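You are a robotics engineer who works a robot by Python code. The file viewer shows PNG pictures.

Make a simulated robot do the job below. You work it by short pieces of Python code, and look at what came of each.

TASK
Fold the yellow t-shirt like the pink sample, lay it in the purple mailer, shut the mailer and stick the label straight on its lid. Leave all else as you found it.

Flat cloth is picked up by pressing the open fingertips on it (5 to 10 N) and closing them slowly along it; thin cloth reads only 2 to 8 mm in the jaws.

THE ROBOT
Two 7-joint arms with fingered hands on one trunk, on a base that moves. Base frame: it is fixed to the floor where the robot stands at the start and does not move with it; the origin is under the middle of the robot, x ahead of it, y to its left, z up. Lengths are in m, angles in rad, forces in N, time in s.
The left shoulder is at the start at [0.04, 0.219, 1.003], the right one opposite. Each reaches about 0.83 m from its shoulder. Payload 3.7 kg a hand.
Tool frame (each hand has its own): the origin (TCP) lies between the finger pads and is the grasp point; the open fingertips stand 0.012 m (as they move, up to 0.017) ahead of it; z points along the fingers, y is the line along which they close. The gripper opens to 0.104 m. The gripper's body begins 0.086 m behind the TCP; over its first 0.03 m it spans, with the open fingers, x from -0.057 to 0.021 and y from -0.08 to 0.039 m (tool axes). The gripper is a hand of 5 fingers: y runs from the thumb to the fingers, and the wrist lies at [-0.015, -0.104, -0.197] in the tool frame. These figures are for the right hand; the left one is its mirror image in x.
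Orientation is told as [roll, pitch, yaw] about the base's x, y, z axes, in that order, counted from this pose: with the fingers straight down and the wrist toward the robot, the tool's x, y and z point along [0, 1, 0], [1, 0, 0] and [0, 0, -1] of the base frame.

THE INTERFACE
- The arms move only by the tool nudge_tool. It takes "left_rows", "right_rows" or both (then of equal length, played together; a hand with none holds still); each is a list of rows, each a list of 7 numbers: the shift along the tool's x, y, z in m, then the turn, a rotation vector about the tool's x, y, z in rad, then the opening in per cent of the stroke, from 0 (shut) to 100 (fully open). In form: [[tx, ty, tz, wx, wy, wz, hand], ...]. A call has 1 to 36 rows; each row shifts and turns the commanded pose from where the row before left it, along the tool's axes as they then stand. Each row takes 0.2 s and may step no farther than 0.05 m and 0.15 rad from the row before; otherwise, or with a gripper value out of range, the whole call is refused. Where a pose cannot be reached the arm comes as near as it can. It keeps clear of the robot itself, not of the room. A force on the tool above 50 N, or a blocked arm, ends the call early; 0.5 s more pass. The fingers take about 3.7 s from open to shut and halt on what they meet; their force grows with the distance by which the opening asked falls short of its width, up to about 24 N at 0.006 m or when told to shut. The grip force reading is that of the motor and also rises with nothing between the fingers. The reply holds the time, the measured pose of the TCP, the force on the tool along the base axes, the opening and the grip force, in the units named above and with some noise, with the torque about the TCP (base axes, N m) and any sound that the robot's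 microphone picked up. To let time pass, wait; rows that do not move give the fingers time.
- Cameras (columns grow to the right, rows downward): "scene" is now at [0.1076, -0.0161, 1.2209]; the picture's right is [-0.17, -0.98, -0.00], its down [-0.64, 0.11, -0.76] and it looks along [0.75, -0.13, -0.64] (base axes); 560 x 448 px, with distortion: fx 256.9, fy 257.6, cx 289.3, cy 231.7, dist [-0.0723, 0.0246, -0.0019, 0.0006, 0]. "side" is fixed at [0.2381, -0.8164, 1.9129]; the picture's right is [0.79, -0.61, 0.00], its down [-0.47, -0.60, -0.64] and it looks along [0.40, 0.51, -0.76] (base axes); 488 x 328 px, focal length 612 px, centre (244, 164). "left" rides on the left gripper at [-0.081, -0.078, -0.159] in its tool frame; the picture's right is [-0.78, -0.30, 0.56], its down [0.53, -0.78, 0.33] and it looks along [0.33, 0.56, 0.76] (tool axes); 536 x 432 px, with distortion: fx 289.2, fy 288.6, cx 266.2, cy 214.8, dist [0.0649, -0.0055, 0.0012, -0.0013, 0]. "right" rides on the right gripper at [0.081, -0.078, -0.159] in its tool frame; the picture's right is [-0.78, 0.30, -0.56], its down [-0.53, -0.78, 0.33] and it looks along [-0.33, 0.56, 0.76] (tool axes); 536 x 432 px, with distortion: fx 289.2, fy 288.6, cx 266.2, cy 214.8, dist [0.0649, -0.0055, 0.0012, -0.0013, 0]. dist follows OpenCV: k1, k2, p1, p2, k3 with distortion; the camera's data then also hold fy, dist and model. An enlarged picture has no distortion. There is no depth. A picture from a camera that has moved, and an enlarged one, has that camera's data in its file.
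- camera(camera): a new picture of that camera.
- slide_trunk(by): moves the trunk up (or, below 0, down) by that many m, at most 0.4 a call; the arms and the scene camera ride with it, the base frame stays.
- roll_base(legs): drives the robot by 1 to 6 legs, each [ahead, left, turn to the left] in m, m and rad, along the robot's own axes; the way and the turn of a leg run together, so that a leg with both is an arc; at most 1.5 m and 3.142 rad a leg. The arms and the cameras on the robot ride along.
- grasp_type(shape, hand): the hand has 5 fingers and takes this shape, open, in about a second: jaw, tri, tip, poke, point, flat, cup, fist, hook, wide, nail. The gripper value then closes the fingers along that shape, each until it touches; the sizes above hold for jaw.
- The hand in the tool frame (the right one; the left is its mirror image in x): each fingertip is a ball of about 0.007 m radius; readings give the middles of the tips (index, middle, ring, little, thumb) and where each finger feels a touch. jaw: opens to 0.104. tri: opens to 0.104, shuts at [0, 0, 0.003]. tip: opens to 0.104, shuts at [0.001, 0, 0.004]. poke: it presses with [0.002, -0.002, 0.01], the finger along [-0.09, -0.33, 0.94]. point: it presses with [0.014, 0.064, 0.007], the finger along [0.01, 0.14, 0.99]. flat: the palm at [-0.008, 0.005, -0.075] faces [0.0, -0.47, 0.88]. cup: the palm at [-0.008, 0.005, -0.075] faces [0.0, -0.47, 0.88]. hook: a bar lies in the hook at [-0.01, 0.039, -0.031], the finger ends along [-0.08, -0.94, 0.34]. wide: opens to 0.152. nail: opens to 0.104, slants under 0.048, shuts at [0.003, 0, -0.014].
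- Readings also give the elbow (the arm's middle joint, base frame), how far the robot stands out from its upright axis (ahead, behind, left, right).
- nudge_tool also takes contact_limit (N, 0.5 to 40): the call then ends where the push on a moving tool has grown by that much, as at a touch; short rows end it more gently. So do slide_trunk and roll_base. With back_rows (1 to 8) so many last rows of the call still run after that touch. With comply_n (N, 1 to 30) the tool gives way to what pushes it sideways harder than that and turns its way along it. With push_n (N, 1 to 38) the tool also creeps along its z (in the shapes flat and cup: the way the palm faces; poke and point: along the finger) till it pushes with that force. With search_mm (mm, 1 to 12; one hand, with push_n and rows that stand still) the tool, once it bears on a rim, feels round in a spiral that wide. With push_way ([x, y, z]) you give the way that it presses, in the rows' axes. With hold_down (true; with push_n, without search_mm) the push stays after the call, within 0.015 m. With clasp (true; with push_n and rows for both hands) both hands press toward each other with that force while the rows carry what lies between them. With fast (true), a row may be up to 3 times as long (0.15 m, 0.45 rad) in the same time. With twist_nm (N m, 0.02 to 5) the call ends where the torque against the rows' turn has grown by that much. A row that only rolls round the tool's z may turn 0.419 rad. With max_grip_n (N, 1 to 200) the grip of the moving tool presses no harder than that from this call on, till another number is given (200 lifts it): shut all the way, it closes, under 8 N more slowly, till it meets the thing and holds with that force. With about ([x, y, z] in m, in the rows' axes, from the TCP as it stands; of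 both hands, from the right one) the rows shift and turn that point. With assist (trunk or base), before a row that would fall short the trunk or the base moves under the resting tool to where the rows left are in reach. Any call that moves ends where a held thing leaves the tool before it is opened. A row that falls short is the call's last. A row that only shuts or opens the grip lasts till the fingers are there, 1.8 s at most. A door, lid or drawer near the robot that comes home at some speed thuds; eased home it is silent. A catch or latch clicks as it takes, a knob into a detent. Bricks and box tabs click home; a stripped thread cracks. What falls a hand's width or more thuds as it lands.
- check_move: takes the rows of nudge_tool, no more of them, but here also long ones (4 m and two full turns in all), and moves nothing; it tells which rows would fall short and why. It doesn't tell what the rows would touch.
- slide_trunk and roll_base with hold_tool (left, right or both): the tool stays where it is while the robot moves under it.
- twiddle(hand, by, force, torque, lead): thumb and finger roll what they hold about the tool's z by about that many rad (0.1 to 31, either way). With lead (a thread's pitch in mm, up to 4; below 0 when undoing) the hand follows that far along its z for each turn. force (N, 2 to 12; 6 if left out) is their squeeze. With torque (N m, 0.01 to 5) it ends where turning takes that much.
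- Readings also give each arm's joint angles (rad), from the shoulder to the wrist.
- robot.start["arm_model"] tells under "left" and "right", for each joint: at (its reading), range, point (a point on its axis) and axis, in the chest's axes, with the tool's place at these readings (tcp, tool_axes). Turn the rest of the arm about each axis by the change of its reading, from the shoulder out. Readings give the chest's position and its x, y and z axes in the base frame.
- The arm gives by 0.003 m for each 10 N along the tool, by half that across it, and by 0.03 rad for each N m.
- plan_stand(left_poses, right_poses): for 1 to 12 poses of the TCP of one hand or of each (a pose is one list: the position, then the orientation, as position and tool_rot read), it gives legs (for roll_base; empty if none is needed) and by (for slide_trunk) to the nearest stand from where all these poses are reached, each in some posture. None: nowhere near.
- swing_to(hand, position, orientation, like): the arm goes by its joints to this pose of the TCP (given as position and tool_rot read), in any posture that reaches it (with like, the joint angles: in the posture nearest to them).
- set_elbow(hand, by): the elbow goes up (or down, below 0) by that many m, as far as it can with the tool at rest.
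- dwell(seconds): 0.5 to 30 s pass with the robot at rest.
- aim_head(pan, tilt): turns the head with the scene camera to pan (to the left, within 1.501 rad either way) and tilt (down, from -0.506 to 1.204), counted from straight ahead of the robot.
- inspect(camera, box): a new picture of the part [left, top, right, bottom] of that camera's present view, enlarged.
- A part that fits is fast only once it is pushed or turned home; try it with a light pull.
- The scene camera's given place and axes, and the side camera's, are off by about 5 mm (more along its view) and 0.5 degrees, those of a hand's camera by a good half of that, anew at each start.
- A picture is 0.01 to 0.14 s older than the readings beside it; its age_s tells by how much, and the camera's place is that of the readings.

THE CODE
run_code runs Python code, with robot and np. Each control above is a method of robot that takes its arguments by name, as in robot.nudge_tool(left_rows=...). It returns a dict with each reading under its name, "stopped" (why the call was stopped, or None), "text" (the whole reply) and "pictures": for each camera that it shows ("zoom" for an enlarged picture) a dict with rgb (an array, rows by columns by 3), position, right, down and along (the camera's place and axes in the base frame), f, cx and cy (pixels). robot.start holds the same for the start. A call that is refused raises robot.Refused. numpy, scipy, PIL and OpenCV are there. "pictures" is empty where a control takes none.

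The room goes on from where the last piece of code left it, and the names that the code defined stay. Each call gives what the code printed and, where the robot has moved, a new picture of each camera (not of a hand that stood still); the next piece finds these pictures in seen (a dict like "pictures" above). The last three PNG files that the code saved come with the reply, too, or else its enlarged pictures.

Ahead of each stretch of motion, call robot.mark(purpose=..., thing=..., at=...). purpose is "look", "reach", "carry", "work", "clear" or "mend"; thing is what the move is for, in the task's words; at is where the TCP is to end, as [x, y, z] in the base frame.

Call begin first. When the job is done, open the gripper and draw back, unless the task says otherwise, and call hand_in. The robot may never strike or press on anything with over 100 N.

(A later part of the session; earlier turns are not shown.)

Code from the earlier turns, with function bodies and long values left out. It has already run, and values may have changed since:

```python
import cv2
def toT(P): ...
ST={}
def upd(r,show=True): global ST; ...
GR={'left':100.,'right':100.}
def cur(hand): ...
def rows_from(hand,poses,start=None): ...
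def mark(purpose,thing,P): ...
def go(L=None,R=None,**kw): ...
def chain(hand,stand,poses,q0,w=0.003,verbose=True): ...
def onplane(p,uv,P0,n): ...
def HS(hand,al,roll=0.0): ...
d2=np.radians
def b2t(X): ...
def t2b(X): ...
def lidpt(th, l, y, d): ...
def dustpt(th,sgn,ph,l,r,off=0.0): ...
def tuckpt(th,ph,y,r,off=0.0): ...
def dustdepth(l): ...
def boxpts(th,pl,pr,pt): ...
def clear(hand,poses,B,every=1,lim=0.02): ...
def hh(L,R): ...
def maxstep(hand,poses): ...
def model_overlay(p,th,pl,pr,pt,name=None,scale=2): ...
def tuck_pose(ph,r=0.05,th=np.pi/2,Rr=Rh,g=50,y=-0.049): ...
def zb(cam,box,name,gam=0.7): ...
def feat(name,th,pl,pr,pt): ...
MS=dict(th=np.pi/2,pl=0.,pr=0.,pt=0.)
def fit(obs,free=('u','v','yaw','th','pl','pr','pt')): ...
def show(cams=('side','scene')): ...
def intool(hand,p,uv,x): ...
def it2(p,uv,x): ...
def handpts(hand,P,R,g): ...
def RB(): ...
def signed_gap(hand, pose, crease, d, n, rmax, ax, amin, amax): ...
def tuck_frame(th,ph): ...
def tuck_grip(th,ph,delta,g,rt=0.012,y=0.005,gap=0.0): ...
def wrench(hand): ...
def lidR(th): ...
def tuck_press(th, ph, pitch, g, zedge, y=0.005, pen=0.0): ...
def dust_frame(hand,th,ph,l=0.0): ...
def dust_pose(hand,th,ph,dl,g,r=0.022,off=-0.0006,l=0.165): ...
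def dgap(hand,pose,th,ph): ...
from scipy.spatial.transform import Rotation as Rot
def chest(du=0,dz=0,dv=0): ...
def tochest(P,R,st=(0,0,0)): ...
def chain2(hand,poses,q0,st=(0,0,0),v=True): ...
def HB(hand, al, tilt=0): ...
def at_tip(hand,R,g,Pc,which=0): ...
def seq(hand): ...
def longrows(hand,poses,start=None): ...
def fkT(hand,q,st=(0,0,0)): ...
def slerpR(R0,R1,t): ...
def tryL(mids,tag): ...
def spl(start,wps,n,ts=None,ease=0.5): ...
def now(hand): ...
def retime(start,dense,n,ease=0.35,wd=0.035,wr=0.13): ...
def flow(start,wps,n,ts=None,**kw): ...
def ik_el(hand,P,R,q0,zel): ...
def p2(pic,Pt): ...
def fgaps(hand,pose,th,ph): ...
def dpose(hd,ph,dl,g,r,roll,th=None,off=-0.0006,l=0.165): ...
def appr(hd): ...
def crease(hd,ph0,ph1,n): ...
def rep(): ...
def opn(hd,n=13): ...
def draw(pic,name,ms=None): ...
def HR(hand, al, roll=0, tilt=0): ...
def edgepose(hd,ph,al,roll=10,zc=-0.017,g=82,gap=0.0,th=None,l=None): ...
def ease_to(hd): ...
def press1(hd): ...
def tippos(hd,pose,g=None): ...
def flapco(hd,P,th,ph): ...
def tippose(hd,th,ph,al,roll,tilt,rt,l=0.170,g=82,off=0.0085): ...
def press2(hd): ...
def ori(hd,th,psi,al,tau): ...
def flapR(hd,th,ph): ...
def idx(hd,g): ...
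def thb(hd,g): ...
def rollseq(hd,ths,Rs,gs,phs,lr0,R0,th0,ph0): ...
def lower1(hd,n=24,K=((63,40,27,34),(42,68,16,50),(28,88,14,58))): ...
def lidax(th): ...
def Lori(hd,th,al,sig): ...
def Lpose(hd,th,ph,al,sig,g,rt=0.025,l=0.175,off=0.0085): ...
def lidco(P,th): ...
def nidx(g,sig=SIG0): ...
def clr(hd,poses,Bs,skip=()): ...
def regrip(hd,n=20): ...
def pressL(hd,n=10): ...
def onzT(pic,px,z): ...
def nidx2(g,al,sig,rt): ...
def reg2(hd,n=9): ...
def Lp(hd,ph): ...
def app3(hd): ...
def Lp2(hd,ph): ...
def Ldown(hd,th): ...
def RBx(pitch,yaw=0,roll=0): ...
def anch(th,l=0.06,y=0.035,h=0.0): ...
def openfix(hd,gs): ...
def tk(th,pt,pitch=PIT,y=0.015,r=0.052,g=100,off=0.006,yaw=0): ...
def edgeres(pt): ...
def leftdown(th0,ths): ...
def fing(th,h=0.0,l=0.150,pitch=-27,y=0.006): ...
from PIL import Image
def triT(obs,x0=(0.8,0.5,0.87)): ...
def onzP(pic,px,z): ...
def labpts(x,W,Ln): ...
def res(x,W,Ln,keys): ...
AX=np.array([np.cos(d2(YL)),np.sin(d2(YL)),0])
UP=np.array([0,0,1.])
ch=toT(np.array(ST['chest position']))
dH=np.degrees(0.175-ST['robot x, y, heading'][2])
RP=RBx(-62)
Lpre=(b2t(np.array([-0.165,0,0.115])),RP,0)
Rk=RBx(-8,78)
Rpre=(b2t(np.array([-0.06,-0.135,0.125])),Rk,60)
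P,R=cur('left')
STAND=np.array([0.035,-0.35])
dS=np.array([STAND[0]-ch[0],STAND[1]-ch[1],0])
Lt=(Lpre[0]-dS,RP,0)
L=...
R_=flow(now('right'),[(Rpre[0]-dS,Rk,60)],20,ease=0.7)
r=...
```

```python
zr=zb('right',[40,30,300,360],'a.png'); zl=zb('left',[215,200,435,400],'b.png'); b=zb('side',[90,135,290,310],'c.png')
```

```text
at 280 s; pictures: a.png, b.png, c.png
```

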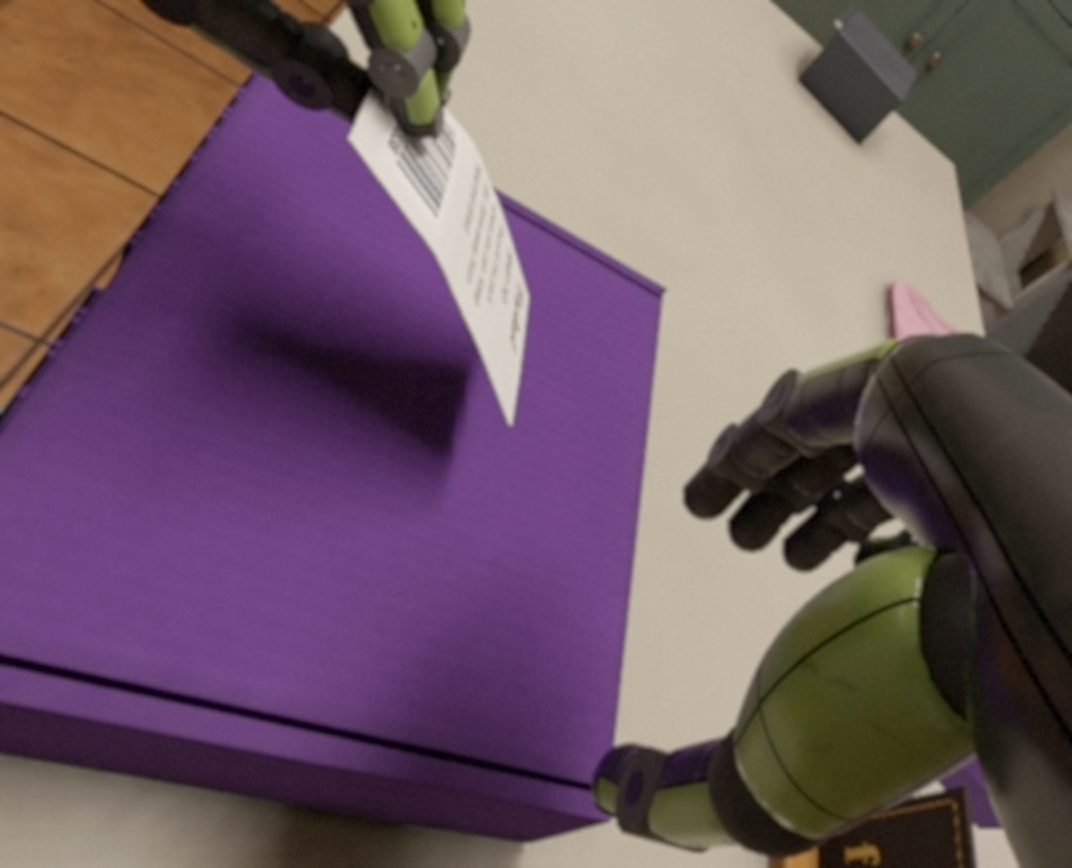

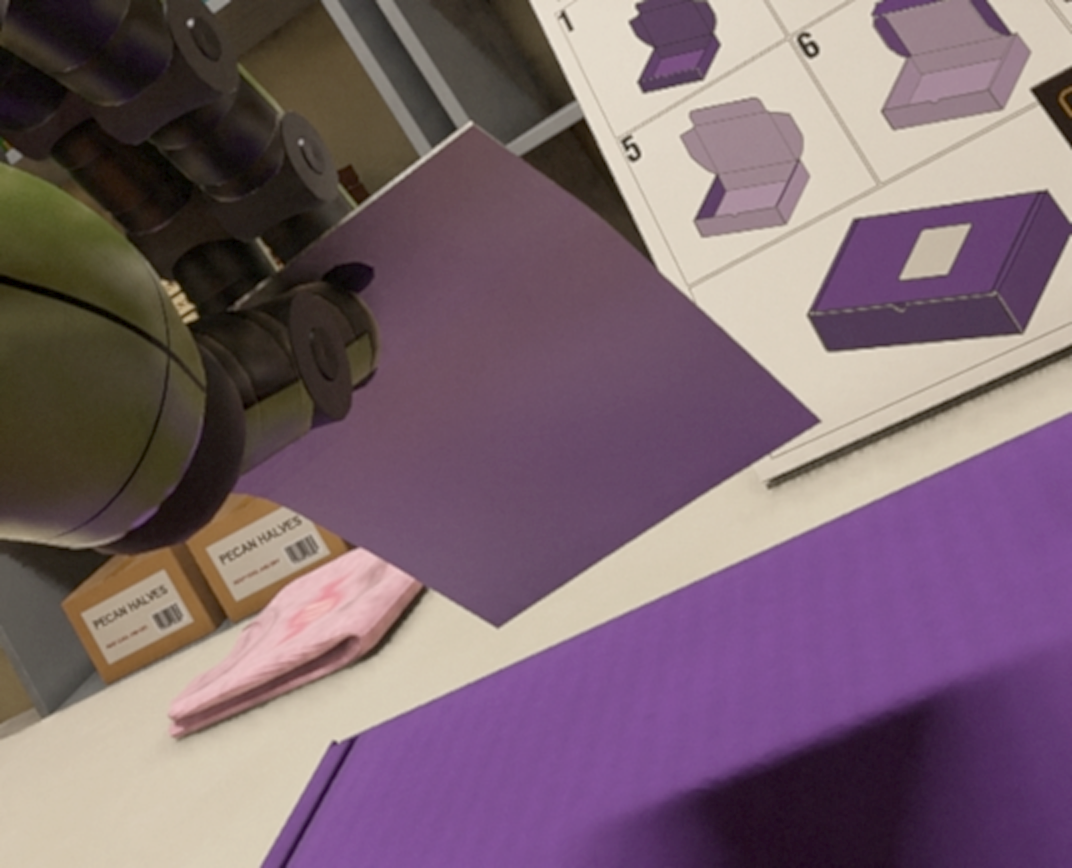

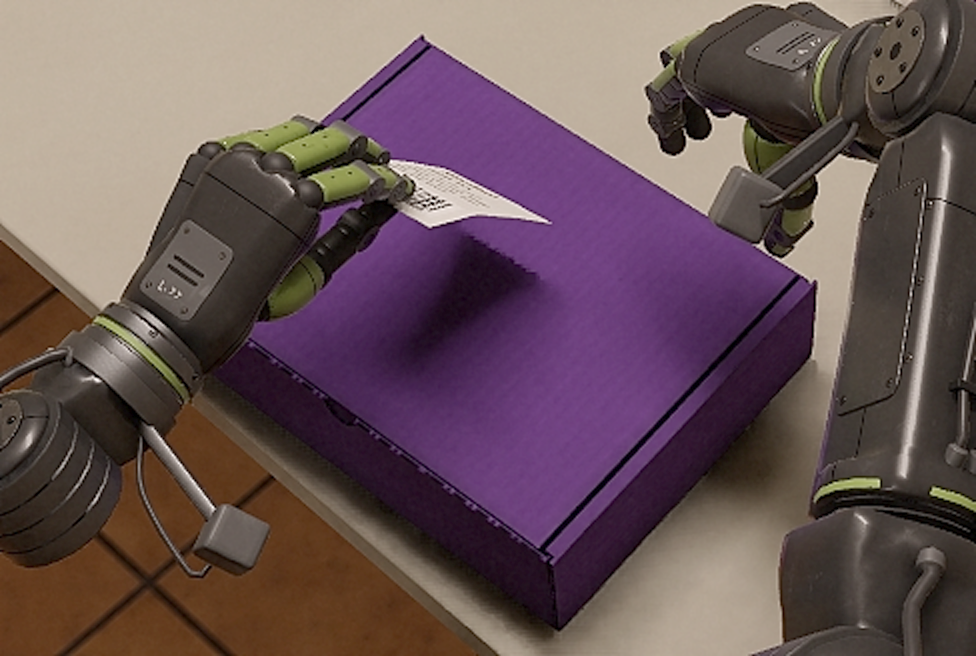

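```python
c=zb('scene',[195,195,340,305],'a.png'); sh=zb('side',[335,120,425,200],'b.png')
```

```text
at 280 s; pictures: a.png, b.png
```

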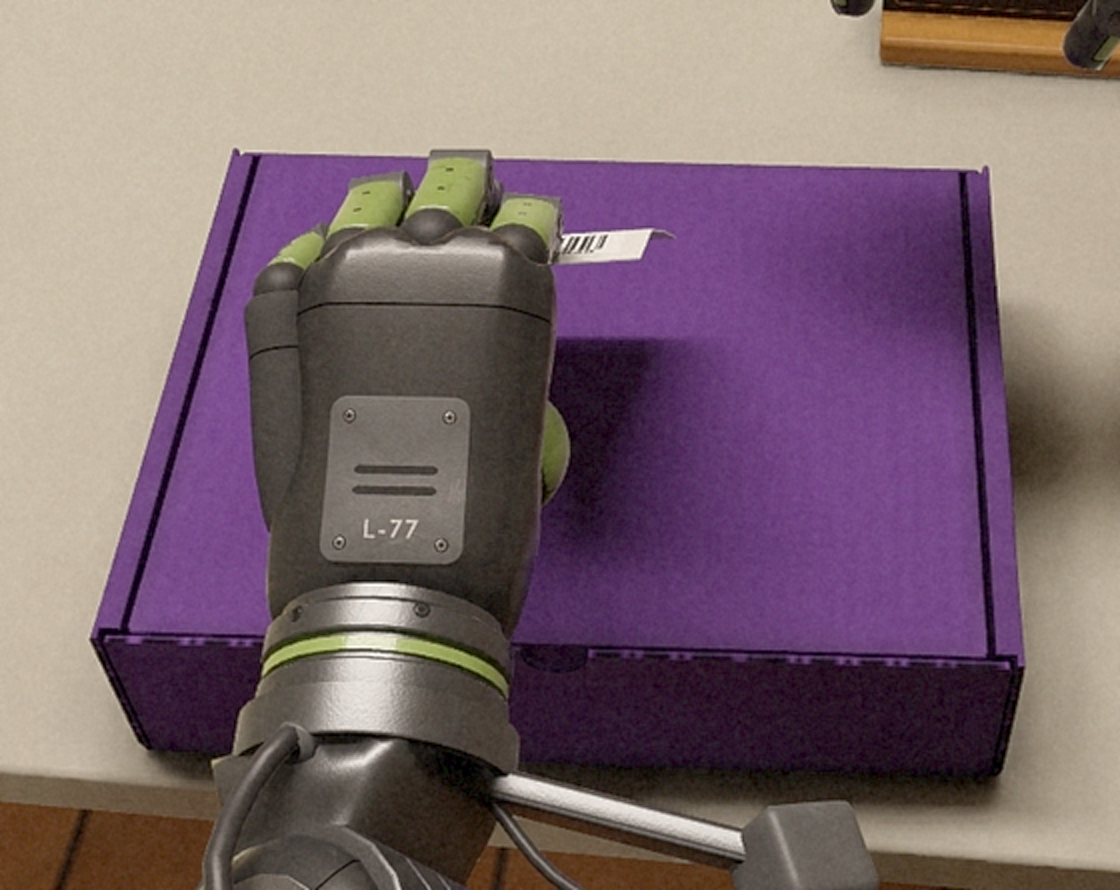

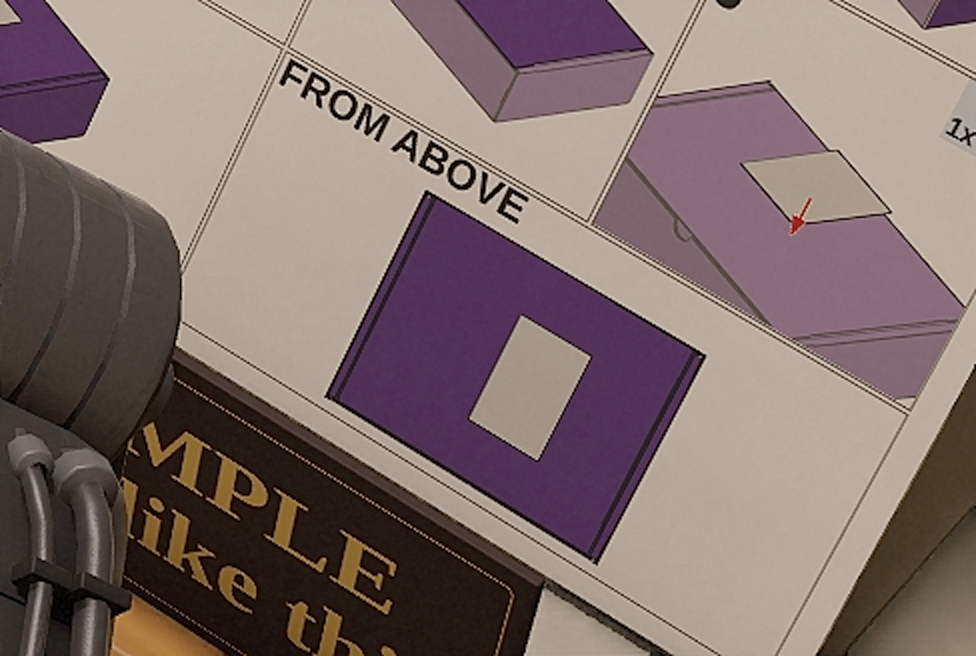

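```python
P_={}
for cam in ('scene','side','left','right'):
    r=robot.camera(camera=cam); P_[cam]=r['pictures'][cam]
ims=[cv2.resize(P_[k]['rgb'],(840,672),interpolation=cv2.INTER_CUBIC) for k in ('scene','side','left','right')]
Image.fromarray(np.vstack([np.hstack(ims[:2]),np.hstack(ims[2:])])).save('all.png')
for n in ('zr','zl'):
    im=cv2.resize(globals()[n]['rgb'],None,fx=2,fy=2,interpolation=cv2.INTER_CUBIC)
    Image.fromarray(np.clip(255*(im/255.)**0.7,0,255).astype(np.uint8)).save(n+'.png')
```

```text
at 280 s; pictures: all.png, zr.png, zl.png
```

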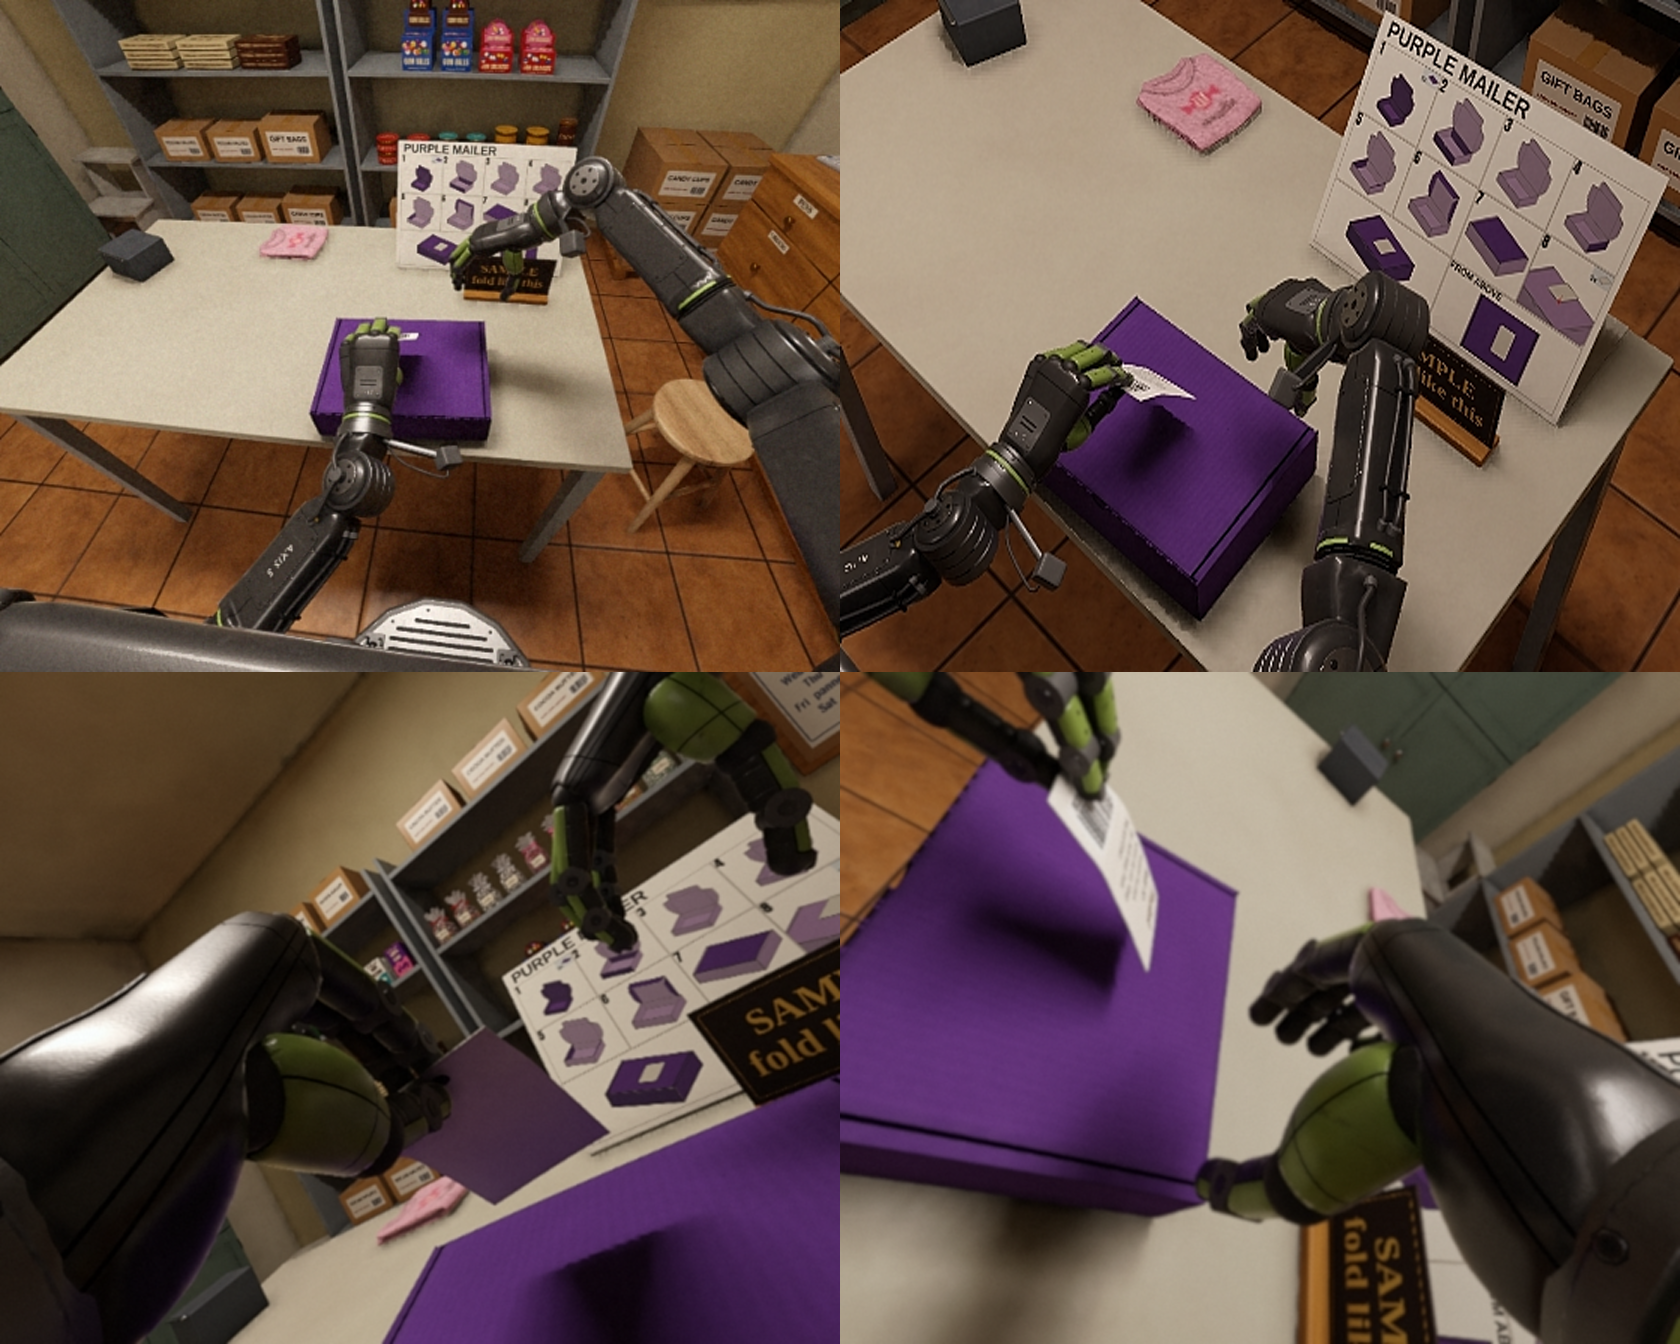

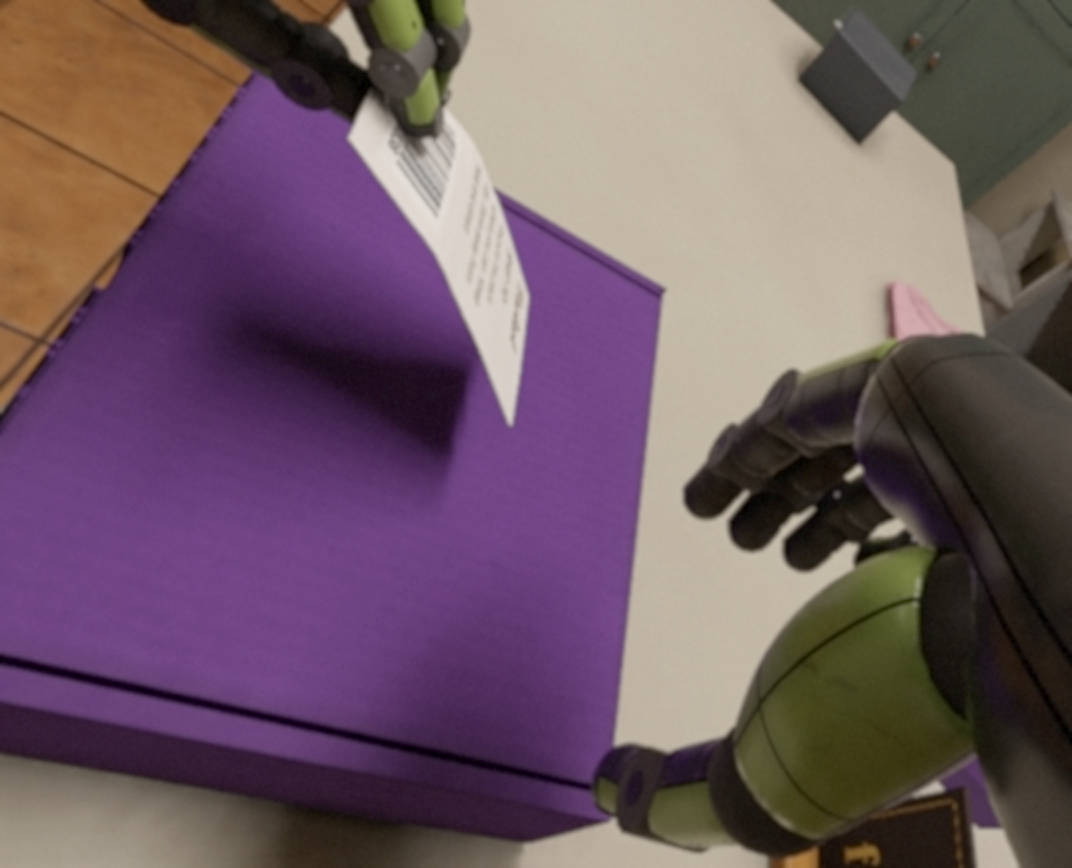

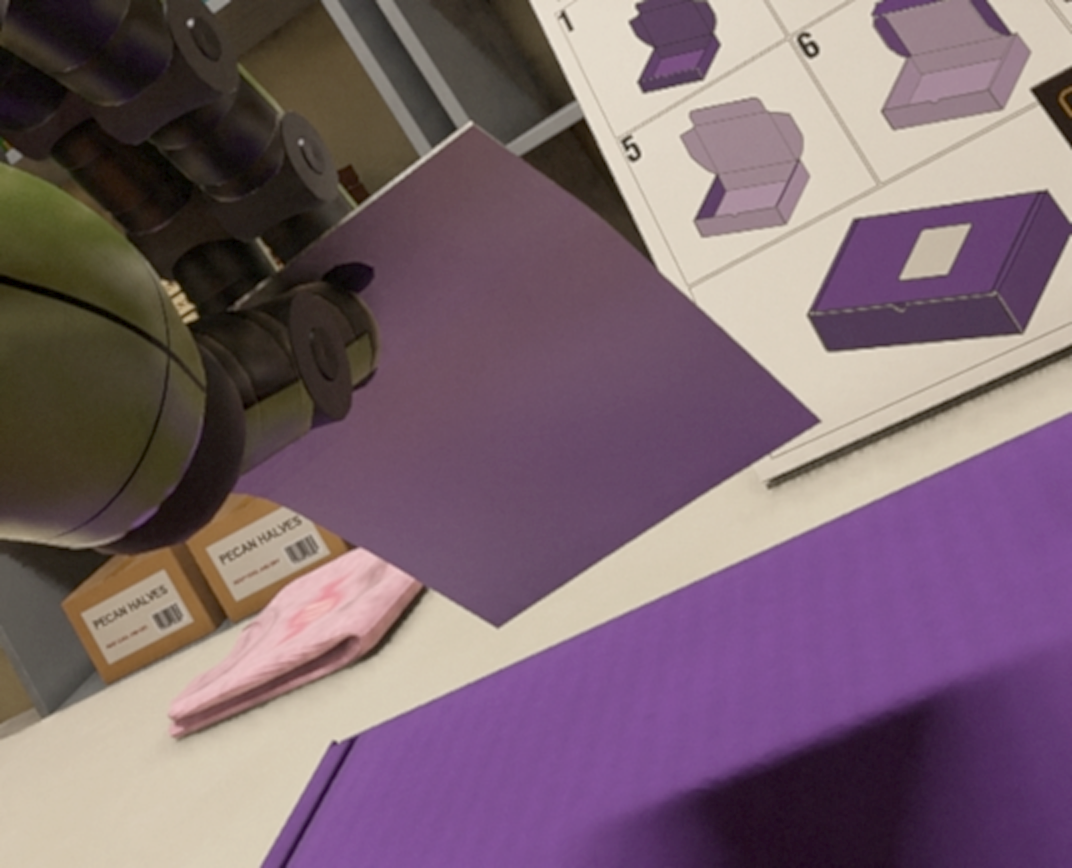

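```python
x0=(0.58,-0.28,0.96)
def show(n,obs):
    X,e=triT(obs,x0); print(n,np.round(t2b(X),4),round(e,1)); return X
NR=show('NR hand',[(zr,(348,138)),(zl,(471,124))])
FR=show('FR hand',[(zr,(511,427)),(zl,(820,420))])
FL=show('FL hand',[(zr,(530,296)),(zl,(498,627))])
show('BLt hand',[(zr,(664,291)),(zl,(333,742))])
show('NR fix',[(b,(431,227)),(c,(641,259))])
show('FR fix',[(b,(552,223)),(c,(676,238))])
show('BLt fix',[(b,(422,36)),(c,(233,150))])
show('BRt fix',[(b,(817,281)),(c,(988,167))])
show('FRt fix',[(b,(553,561)),(c,(1026,668))])
show('NR all',[(zr,(348,138)),(zl,(471,124)),(b,(431,227)),(c,(641,259))])
show('FR all',[(zr,(511,427)),(zl,(820,420)),(b,(552,223)),(c,(676,238))])
e1=t2b(FL)-t2b(FR); e2=t2b(FR)-t2b(NR)
print('far edge',e1,np.linalg.norm(e1),'right edge',e2,np.linalg.norm(e2))
H=cv2.getPerspectiveTransform(np.float32([(428,191),(706,356),(597,563),(326,396)]),np.float32([(0,0.148),(0,-0.148),(-0.222,-0.148),(-0.222,0.148)]))
print(cv2.perspectiveTransform(np.float32([[(521,314),(591,356),(539,461),(468,418)]]),H))
im=cv2.resize(sh['rgb'],None,fx=2,fy=2,interpolation=cv2.INTER_CUBIC); Image.fromarray(im).save('sh.png')
```

```text
NR hand [-0.165 -0.033  0.123] 8.7
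FR hand [-0.083 -0.037  0.045] 10.2
FL hand [-0.086  0.04   0.037] 9.1
BLt hand [ 0.     0.144 -0.002] 4.6
NR fix [-0.163 -0.036  0.123] 5.1
FR fix [-0.081 -0.04   0.045] 3.6
BLt fix [ 0.002  0.14  -0.   ] 4.0
BRt fix [ 0.006 -0.157 -0.002] 2.4
FRt fix [-0.218 -0.157 -0.003] 1.4
NR all [-0.164 -0.034  0.123] 10.4
FR all [-0.082 -0.037  0.045] 12.5
far edge [-0.004  0.076 -0.008] 0.0767170060185733 right edge [ 0.082 -0.004 -0.079] 0.11355650268424347
[[[-0.055  0.019]
  [-0.055 -0.056]
  [-0.167 -0.058]
  [-0.168  0.019]]]
at 280 s; pictures: sh.png
```

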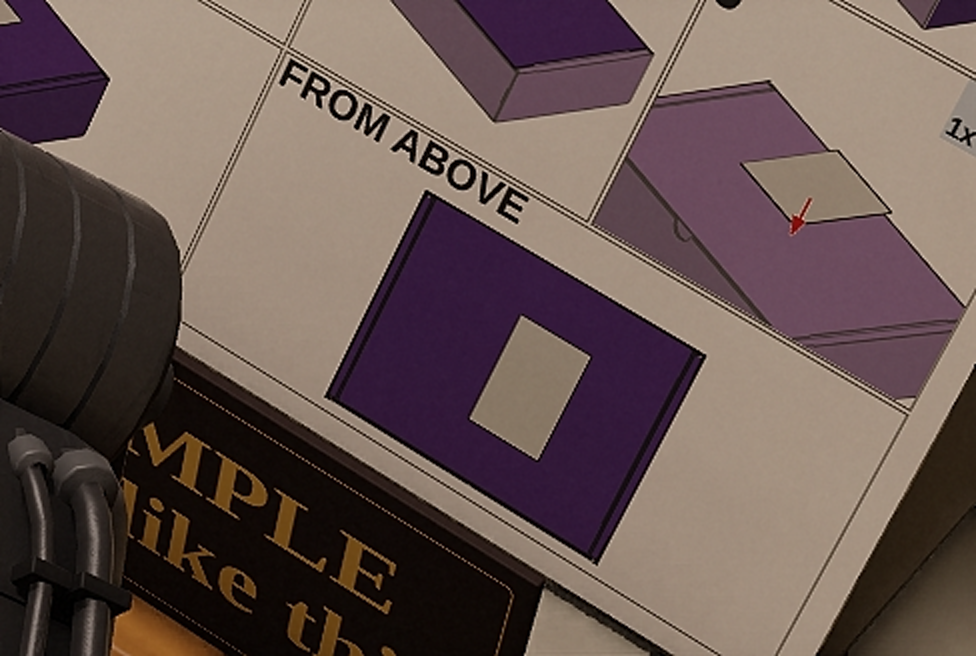

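```python
s1=zb('side',[140,160,240,227],'s1.png',1.0)
r1=zb('right',[110,40,270,200],'r1.png',1.0)
print(s1['rgb'].shape,r1['rgb'].shape)
```

```text
(328, 488, 3) (434, 536, 3)
at 280 s; pictures: s1.png, r1.png
```

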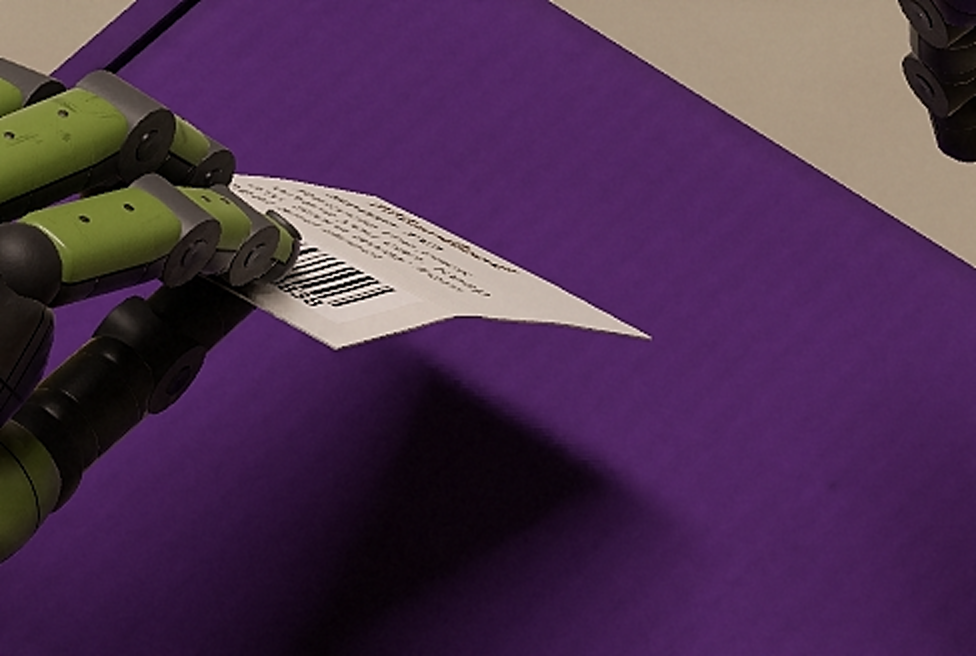

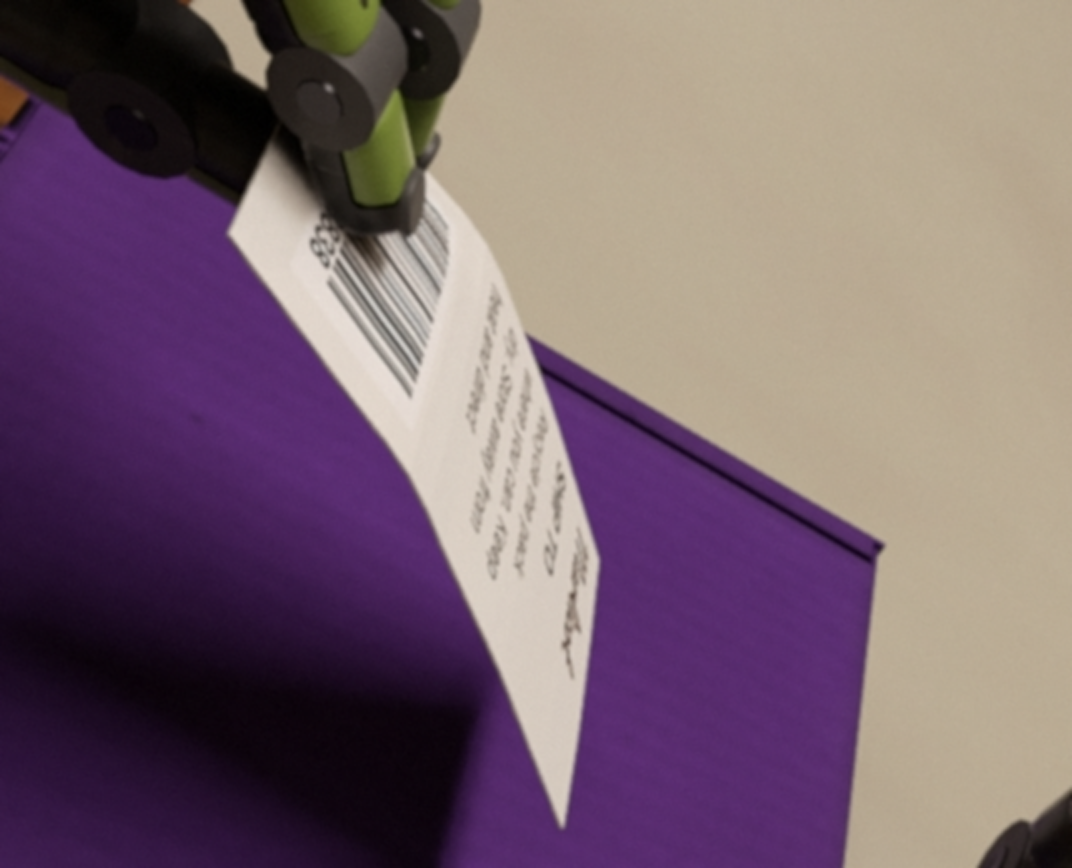

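```python
def rayT(pic,px):
    u,v=(np.array(px,float)-0.5)/2
    d=np.array(pic['along'])+np.array(pic['right'])*(u-pic['cx'])/pic['f']+np.array(pic['down'])*(v-pic['cy'])/pic['f']
    d=toT(d); return d/np.linalg.norm(d)
def pl(pic,a,b_):
    n=np.cross(rayT(pic,a),rayT(pic,b_)); return RB().T@(n/np.linalg.norm(n))
def dirn(ns,ref):
    w=np.linalg.svd(np.array(ns)); d=w[2][-1]; d*=np.sign(d@ref); return np.round(d,4),np.round(np.degrees(np.array(ns)@d),2)
far=[pl(s1,(375,195),(652,338)),pl(r1,(600,560),(562,829)),pl(zl,(498,627),(820,420))]
print('far',dirn(far,[0,1,0]))
near=[pl(s1,(205,288),(335,349)),pl(r1,(229,234),(277,128)),pl(zl,(471,124),(300,254))]
print('near',dirn(near,[0,1,0]))
back=[pl(s1,(550,0),(976,263)),pl(zr,(659,296),(611,738)),pl(zl,(352,738),(1072,411))]
print('back',dirn(back,[0,1,0]))
for n,o in dict(NR=[(s1,(335,349)),(r1,(229,234)),(zl,(471,124))],K1=[(s1,(462,316)),(r1,(404,470)),(zl,(605,220))],FR=[(s1,(652,338)),(r1,(562,829)),(zl,(820,420))],FL=[(s1,(375,195)),(r1,(600,560)),(zl,(498,627))]).items(): globals()[n]=show(n,o)
print(t2b(cur('left')[0]), np.round(RB().T@cur('left')[1],3))
```

```text
far (array([-0.052,  0.994, -0.101]), array([ 0.12, -0.1 , -0.03]))
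near (array([-0.077,  0.992, -0.097]), array([-1.31, -1.16, -0.72]))
back (array([-0.017,  1.   ,  0.004]), array([ 0.11, -0.1 , -0.01]))
NR [-0.165 -0.034  0.124] 16.6
K1 [-0.134 -0.035  0.102] 24.3
FR [-0.083 -0.037  0.045] 20.6
FL [-0.087  0.038  0.038] 17.6
[-0.159  0.004  0.114] [[-0.01   0.468  0.884]
 [ 1.     0.002  0.011]
 [ 0.003  0.884 -0.468]]
at 280 s; pictures: none, as the robot has not moved
```

```python
e_now=np.array([-0.052,0.994,-0.101]); e_now/=np.linalg.norm(e_now); e_t=np.array([-0.012,1,0.002]); e_t/=np.linalg.norm(e_t)
ax=np.cross(e_now,e_t); Rc=Rot.from_rotvec(ax/np.linalg.norm(ax)*np.arcsin(np.linalg.norm(ax))).as_matrix()
P0,R0=cur('left'); Pb=t2b(P0); Fm=t2b((FR+FL)/2)
RL0=RB()@Rc@RB().T@R0
off=Rc@(Fm-Pb); print('off',off)
YT=-0.0235; XF=-0.0535
def Lp(dp): return RB()@Rot.from_rotvec(e_t*d2(dp)).as_matrix()@RB().T@RL0
hov=(b2t(np.array([XF,YT,0.009])-off),RL0,0.)
print(t2b(hov[0]))
yl=t2b(hov[0])[1]
lay=[(b2t([-0.1285,yl,0.072]),Lp(0),0.),(b2t([-0.142,yl,0.055]),Lp(3),0.),(b2t([-0.1478,yl,0.040]),Lp(7),0.),(b2t([-0.1494,yl,0.027]),Lp(10),0.)]
print(np.round(RB().T@Lp(10),3))
Rp=RBx(-14,78); tipo=np.array([0.002,-0.002,0.01])
def RP(x,y,z,R=None):
    R=Rp if R is None else R
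    return (b2t([x,y,z])-R@tipo,R,100.)
L=flow(now('left'),[hov],8)
st=(cur('right')[0],cur('right')[1],100.)
Rr=flow(st,[RP(-0.058,-0.095,0.07)],8)
L2=flow(hov,lay,12); R2=flow(Rr[-1],[RP(-0.064,-0.06,0.05),RP(-0.072,YT,0.016)],12)
R3=[RP(-0.072,YT,0),RP(-0.111,YT,0.02),RP(-0.111,YT,0),RP(-0.15,YT,0)]
clr('left',L+L2+[(lay[-1][0],lay[-1][1],15.)],boxpts(**MS))
hh(L+L2+[L2[-1]],[(p[0],p[1],0.) for p in Rr+R2+R3[:1]])
print(robot.check_move(left_rows=rows_from('left',L+L2+[L2[-1]]*4),right_rows=rows_from('right',Rr+R2+R3))['text'])
```

```text
off [ 0.073  0.001 -0.073]
[-0.127 -0.025  0.082]
[[ 0.047  0.612  0.789]
 [ 0.994 -0.106  0.023]
 [ 0.097  0.784 -0.614]]
left {'lid': (0.0044, 'thumb tip', 20), 'tuck': (0.0137, 'thumb base', 20), 'walls': (0.0176, 'thumb base', 20)}
hand-hand (np.float64(0.052), 'middle tip', 'index mid')
every row is in reach
left fingertips at the last pose, as now bent (base frame): [[0.58, -0.181, 0.908], [0.575, -0.165, 0.909], [0.567, -0.149, 0.911], [0.556, -0.137, 0.92], [0.57, -0.176, 0.901]]
right fingertips at the last pose, as now bent (base frame): [[0.566, -0.138, 0.895], [0.583, -0.137, 0.895], [0.599, -0.137, 0.899], [0.615, -0.138, 0.911], [0.574, -0.213, 0.877]]
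at 280 s; pictures: scene, side
```

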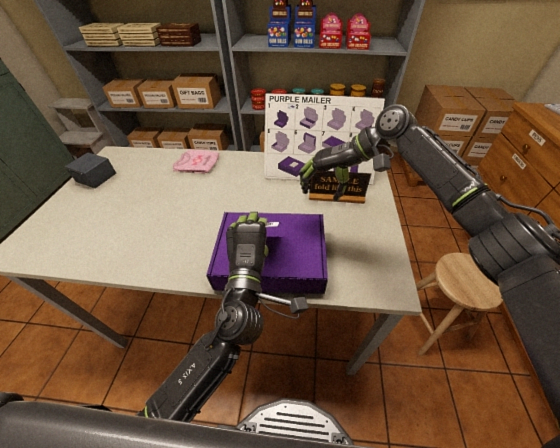

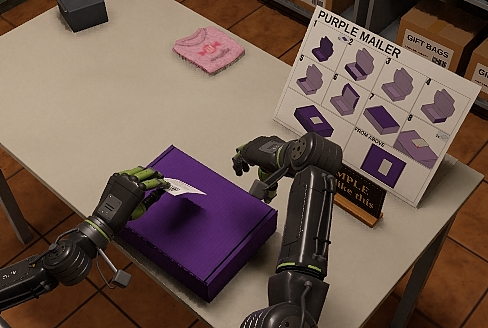

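```python
mark('reach','label (fingertip to press it on)',RP(-0.058,-0.095,0.07)[0])
r=robot.grasp_type(shape='poke',hand='right'); upd(r,False); print(r['text'])
GR['right']=100.
mark('carry','label',hov[0])
L=flow(now('left'),[hov],7); Rr=flow(now('right'),[RP(-0.058,-0.095,0.07)],7)
r=go(L,Rr)
s1=zb('side',[140,170,240,237],'s1.png',1.0)
zl=zb('left',[220,190,460,384],'zl.png')
zr=zb('right',[0,0,400,322],'zr.png')
```

```text
clock: 281.7
left_position: [0.5567, -0.1508, 0.9936]
left_tool_rot: [0.009, -1.084, 0.239]
left_wrist_force: [0.0, 0.2, -0.2]
left_wrist_torque: [0.0, -0.03, -0.03]
left_gripper_width: 0.0
left_grasp_force: 12.1
left_shape: jaw
left_fingertips: [[-0.0062, 0.0044, 0.0046], [0.0095, 0.0042, 0.0032], [0.0265, 0.0013, -0.0002], [0.0419, 0.002, -0.0112], [0.0, -0.0062, 0.0016]]
left_touch: [[-0.0071, 0.0013, 0.0029], [0.0102, -0.0011, 0.0031], -, -, [-0.0003, -0.0004, 0.0033]]
left_joint angles: [-0.084, 0.204, -0.567, 2.149, -1.225, -0.724, 1.152]
left_elbow: [0.0851, -0.067, 0.901]
right_position: [0.6922, -0.2569, 1.0045]
right_tool_rot: [0.002, -0.141, 1.606]
right_wrist_force: [-0.1, 0.3, 0.2]
right_wrist_torque: [-0.07, -0.01, 0.0]
right_gripper_width: 0.0
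right_grasp_force: 0.2
right_shape: poke
right_fingertips: [[0.0023, 0.0037, 0.0035], [-0.0087, -0.0032, -0.0456], [-0.0249, -0.0071, -0.0505], [-0.0376, -0.008, -0.0574], [0.0108, 0.002, -0.0382]]
right_joint angles: [1.278, 0.274, -1.012, 0.981, 1.662, -1.267, -0.897]
right_elbow: [0.485, -0.5689, 1.1339]
trunk travel left (down, up): [-0.451, 0.021]
robot x, y, heading: [0.1049, -0.3408, 0.173]
stands out: [0.66, 0.31, 0.34, 0.37]
chest position: [0.1037, -0.3413, 1.2132]
chest axes: [[0.9857, 0.1685, -0.0022], [-0.1685, 0.9857, 0.0001], [0.0022, 0.0003, 1.0]]
head pan, tilt: [0.099, 0.85]
t=283.6 stopped=None
 left T=[ 0.556 -0.272  0.96 ] rot=[ 0.22  -1.074  0.009] F=[0.1, 0.3, -0.2] w=0.0000 g=12.3
 right T=[ 0.63  -0.337  0.959] rot=[-0.002 -0.242  1.601] F=[-0.1, 0.2, 0.2] w=0.0000 g=0.1
  | left_touch: [[-0.0077, 0.0006, 0.0033], [0.0105, -0.001, 0.0023], -, -, [-0.0008, -0.0009, 0.0028]] | left joints allow a turn about the tool's z of: [5.236, -0.698] | right joints allow a turn about the tool's z of: [2.967, -0.524]
at 284 s; pictures: scene, right, left, side, s1.png, zl.png, zr.png
```

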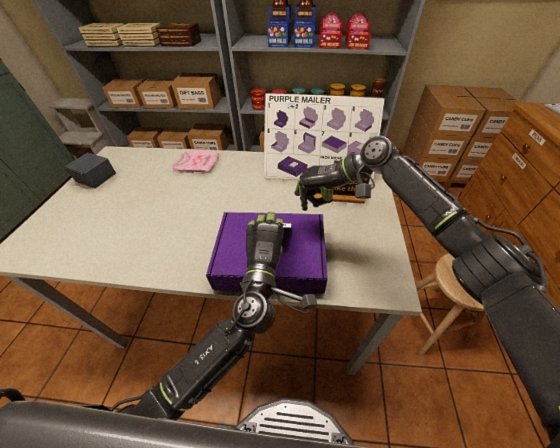

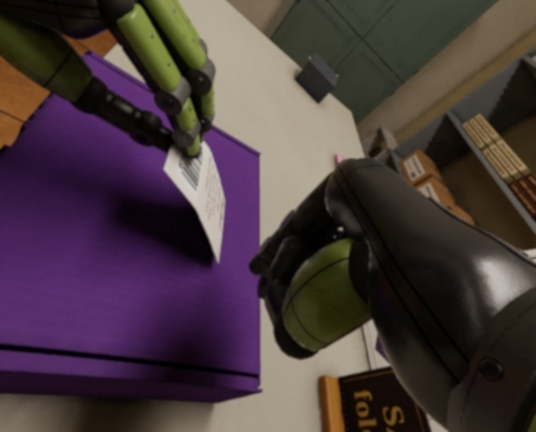

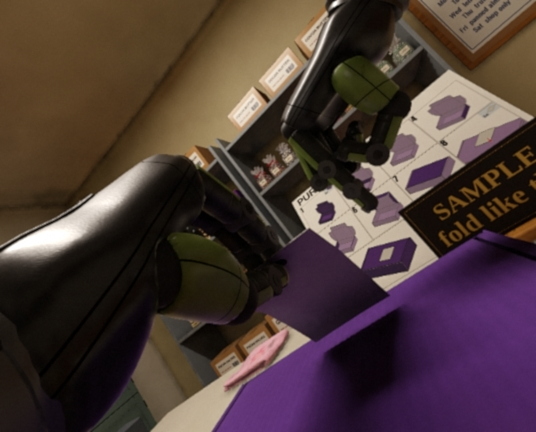

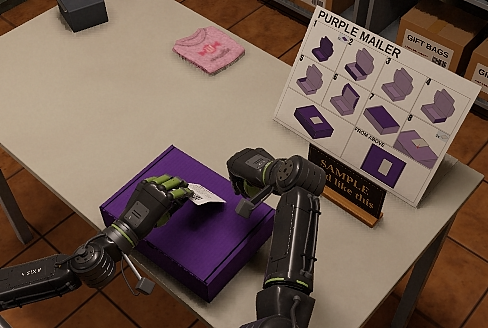

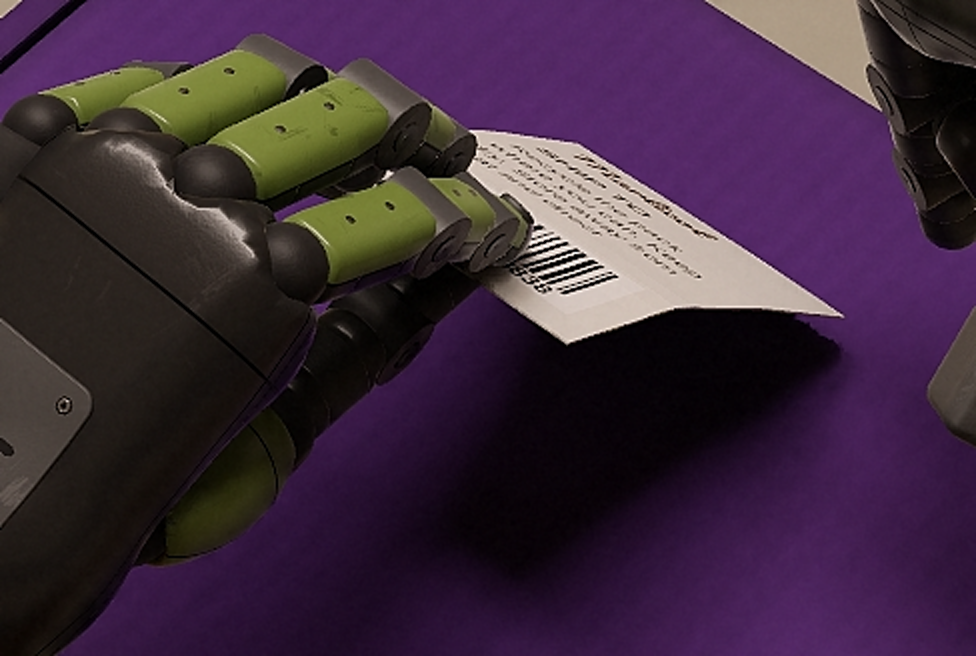

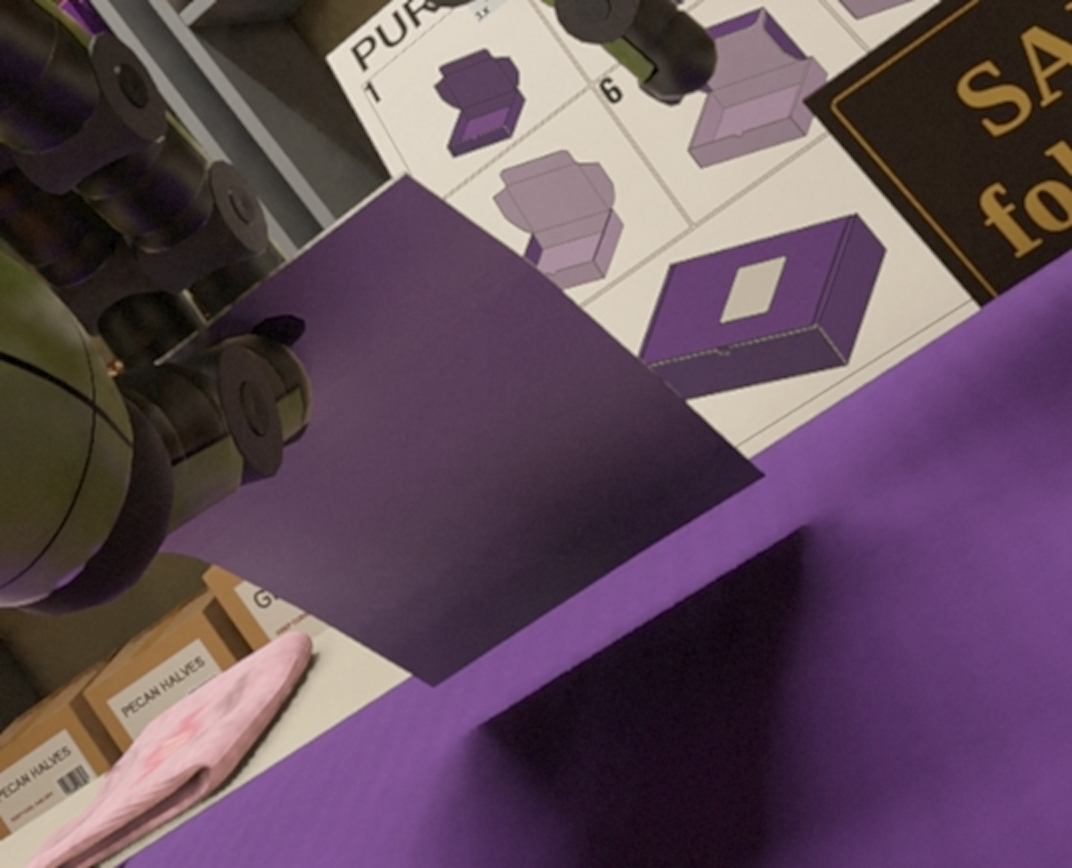

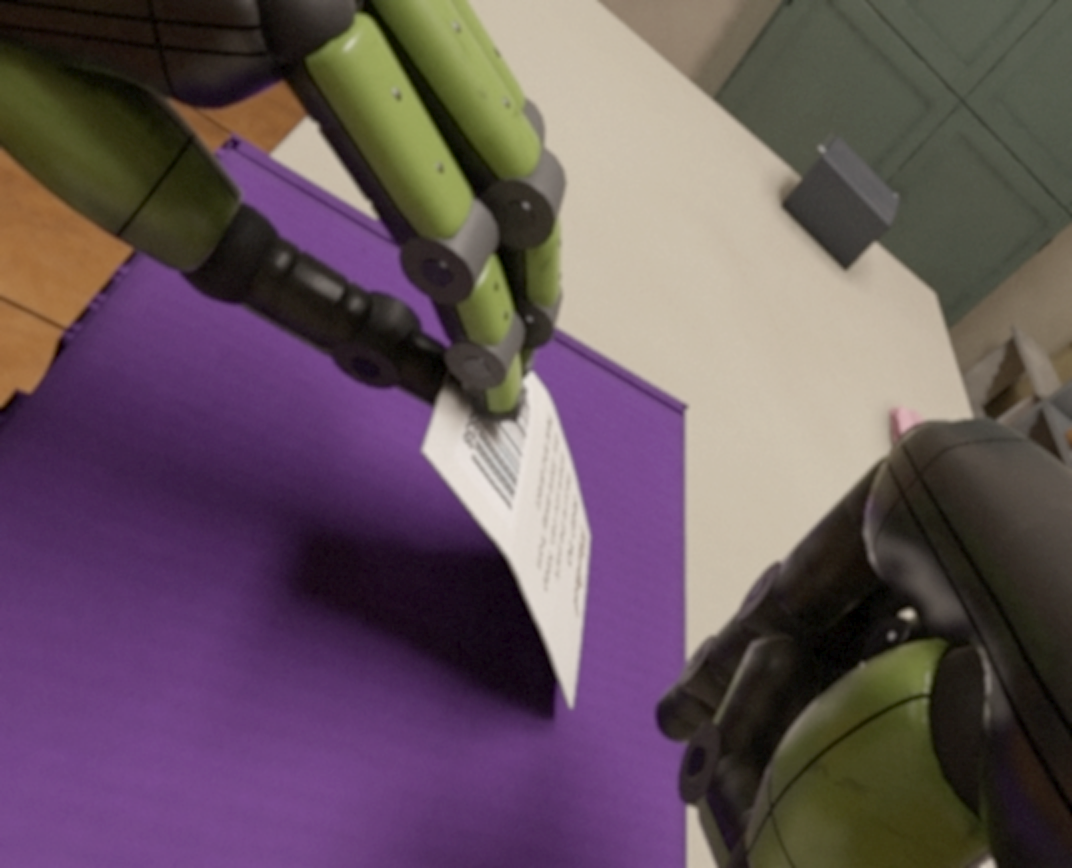

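```python
far=[pl(s1,(577,142),(844,317)),pl(zr,(591,535),(571,708)),pl(zl,(435,686),(764,475))]
print('far',dirn(far,[0,1,0]))
back=[pl(s1,(706,0),(880,108)),pl(zr,(684,412),(686,868)),pl(zl,(125,868),(1072,248))]
print('back',dirn(back,[0,1,0]))
for n,o in dict(NR=[(s1,(567,344)),(zr,(421,452)),(zl,(407,175))],FR=[(s1,(844,317)),(zr,(571,708)),(zl,(764,475))],FL=[(s1,(577,142)),(zr,(591,535)),(zl,(435,686))]).items(): globals()[n]=show(n,o)
print(t2b(cur('left')[0]))
print(t2b(onzP(zr,(687,406),0.879)),t2b(onzP(zr,(235,138),0.879)))
```

```text
far (array([ 0.004,  1.   , -0.004]), array([-0.03,  0.03,  0.  ]))
back (array([-0.009,  1.   , -0.005]), array([ 0.08, -0.09,  0.01]))
NR [-0.135 -0.063  0.086] 15.8
FR [-0.052 -0.063  0.007] 19.0
FL [-0.053  0.012  0.008] 15.5
[-0.127 -0.025  0.081]
[0.001 0.149 0.   ] [-0.221  0.144  0.   ]
at 284 s; pictures: none, as the robot has not moved
```

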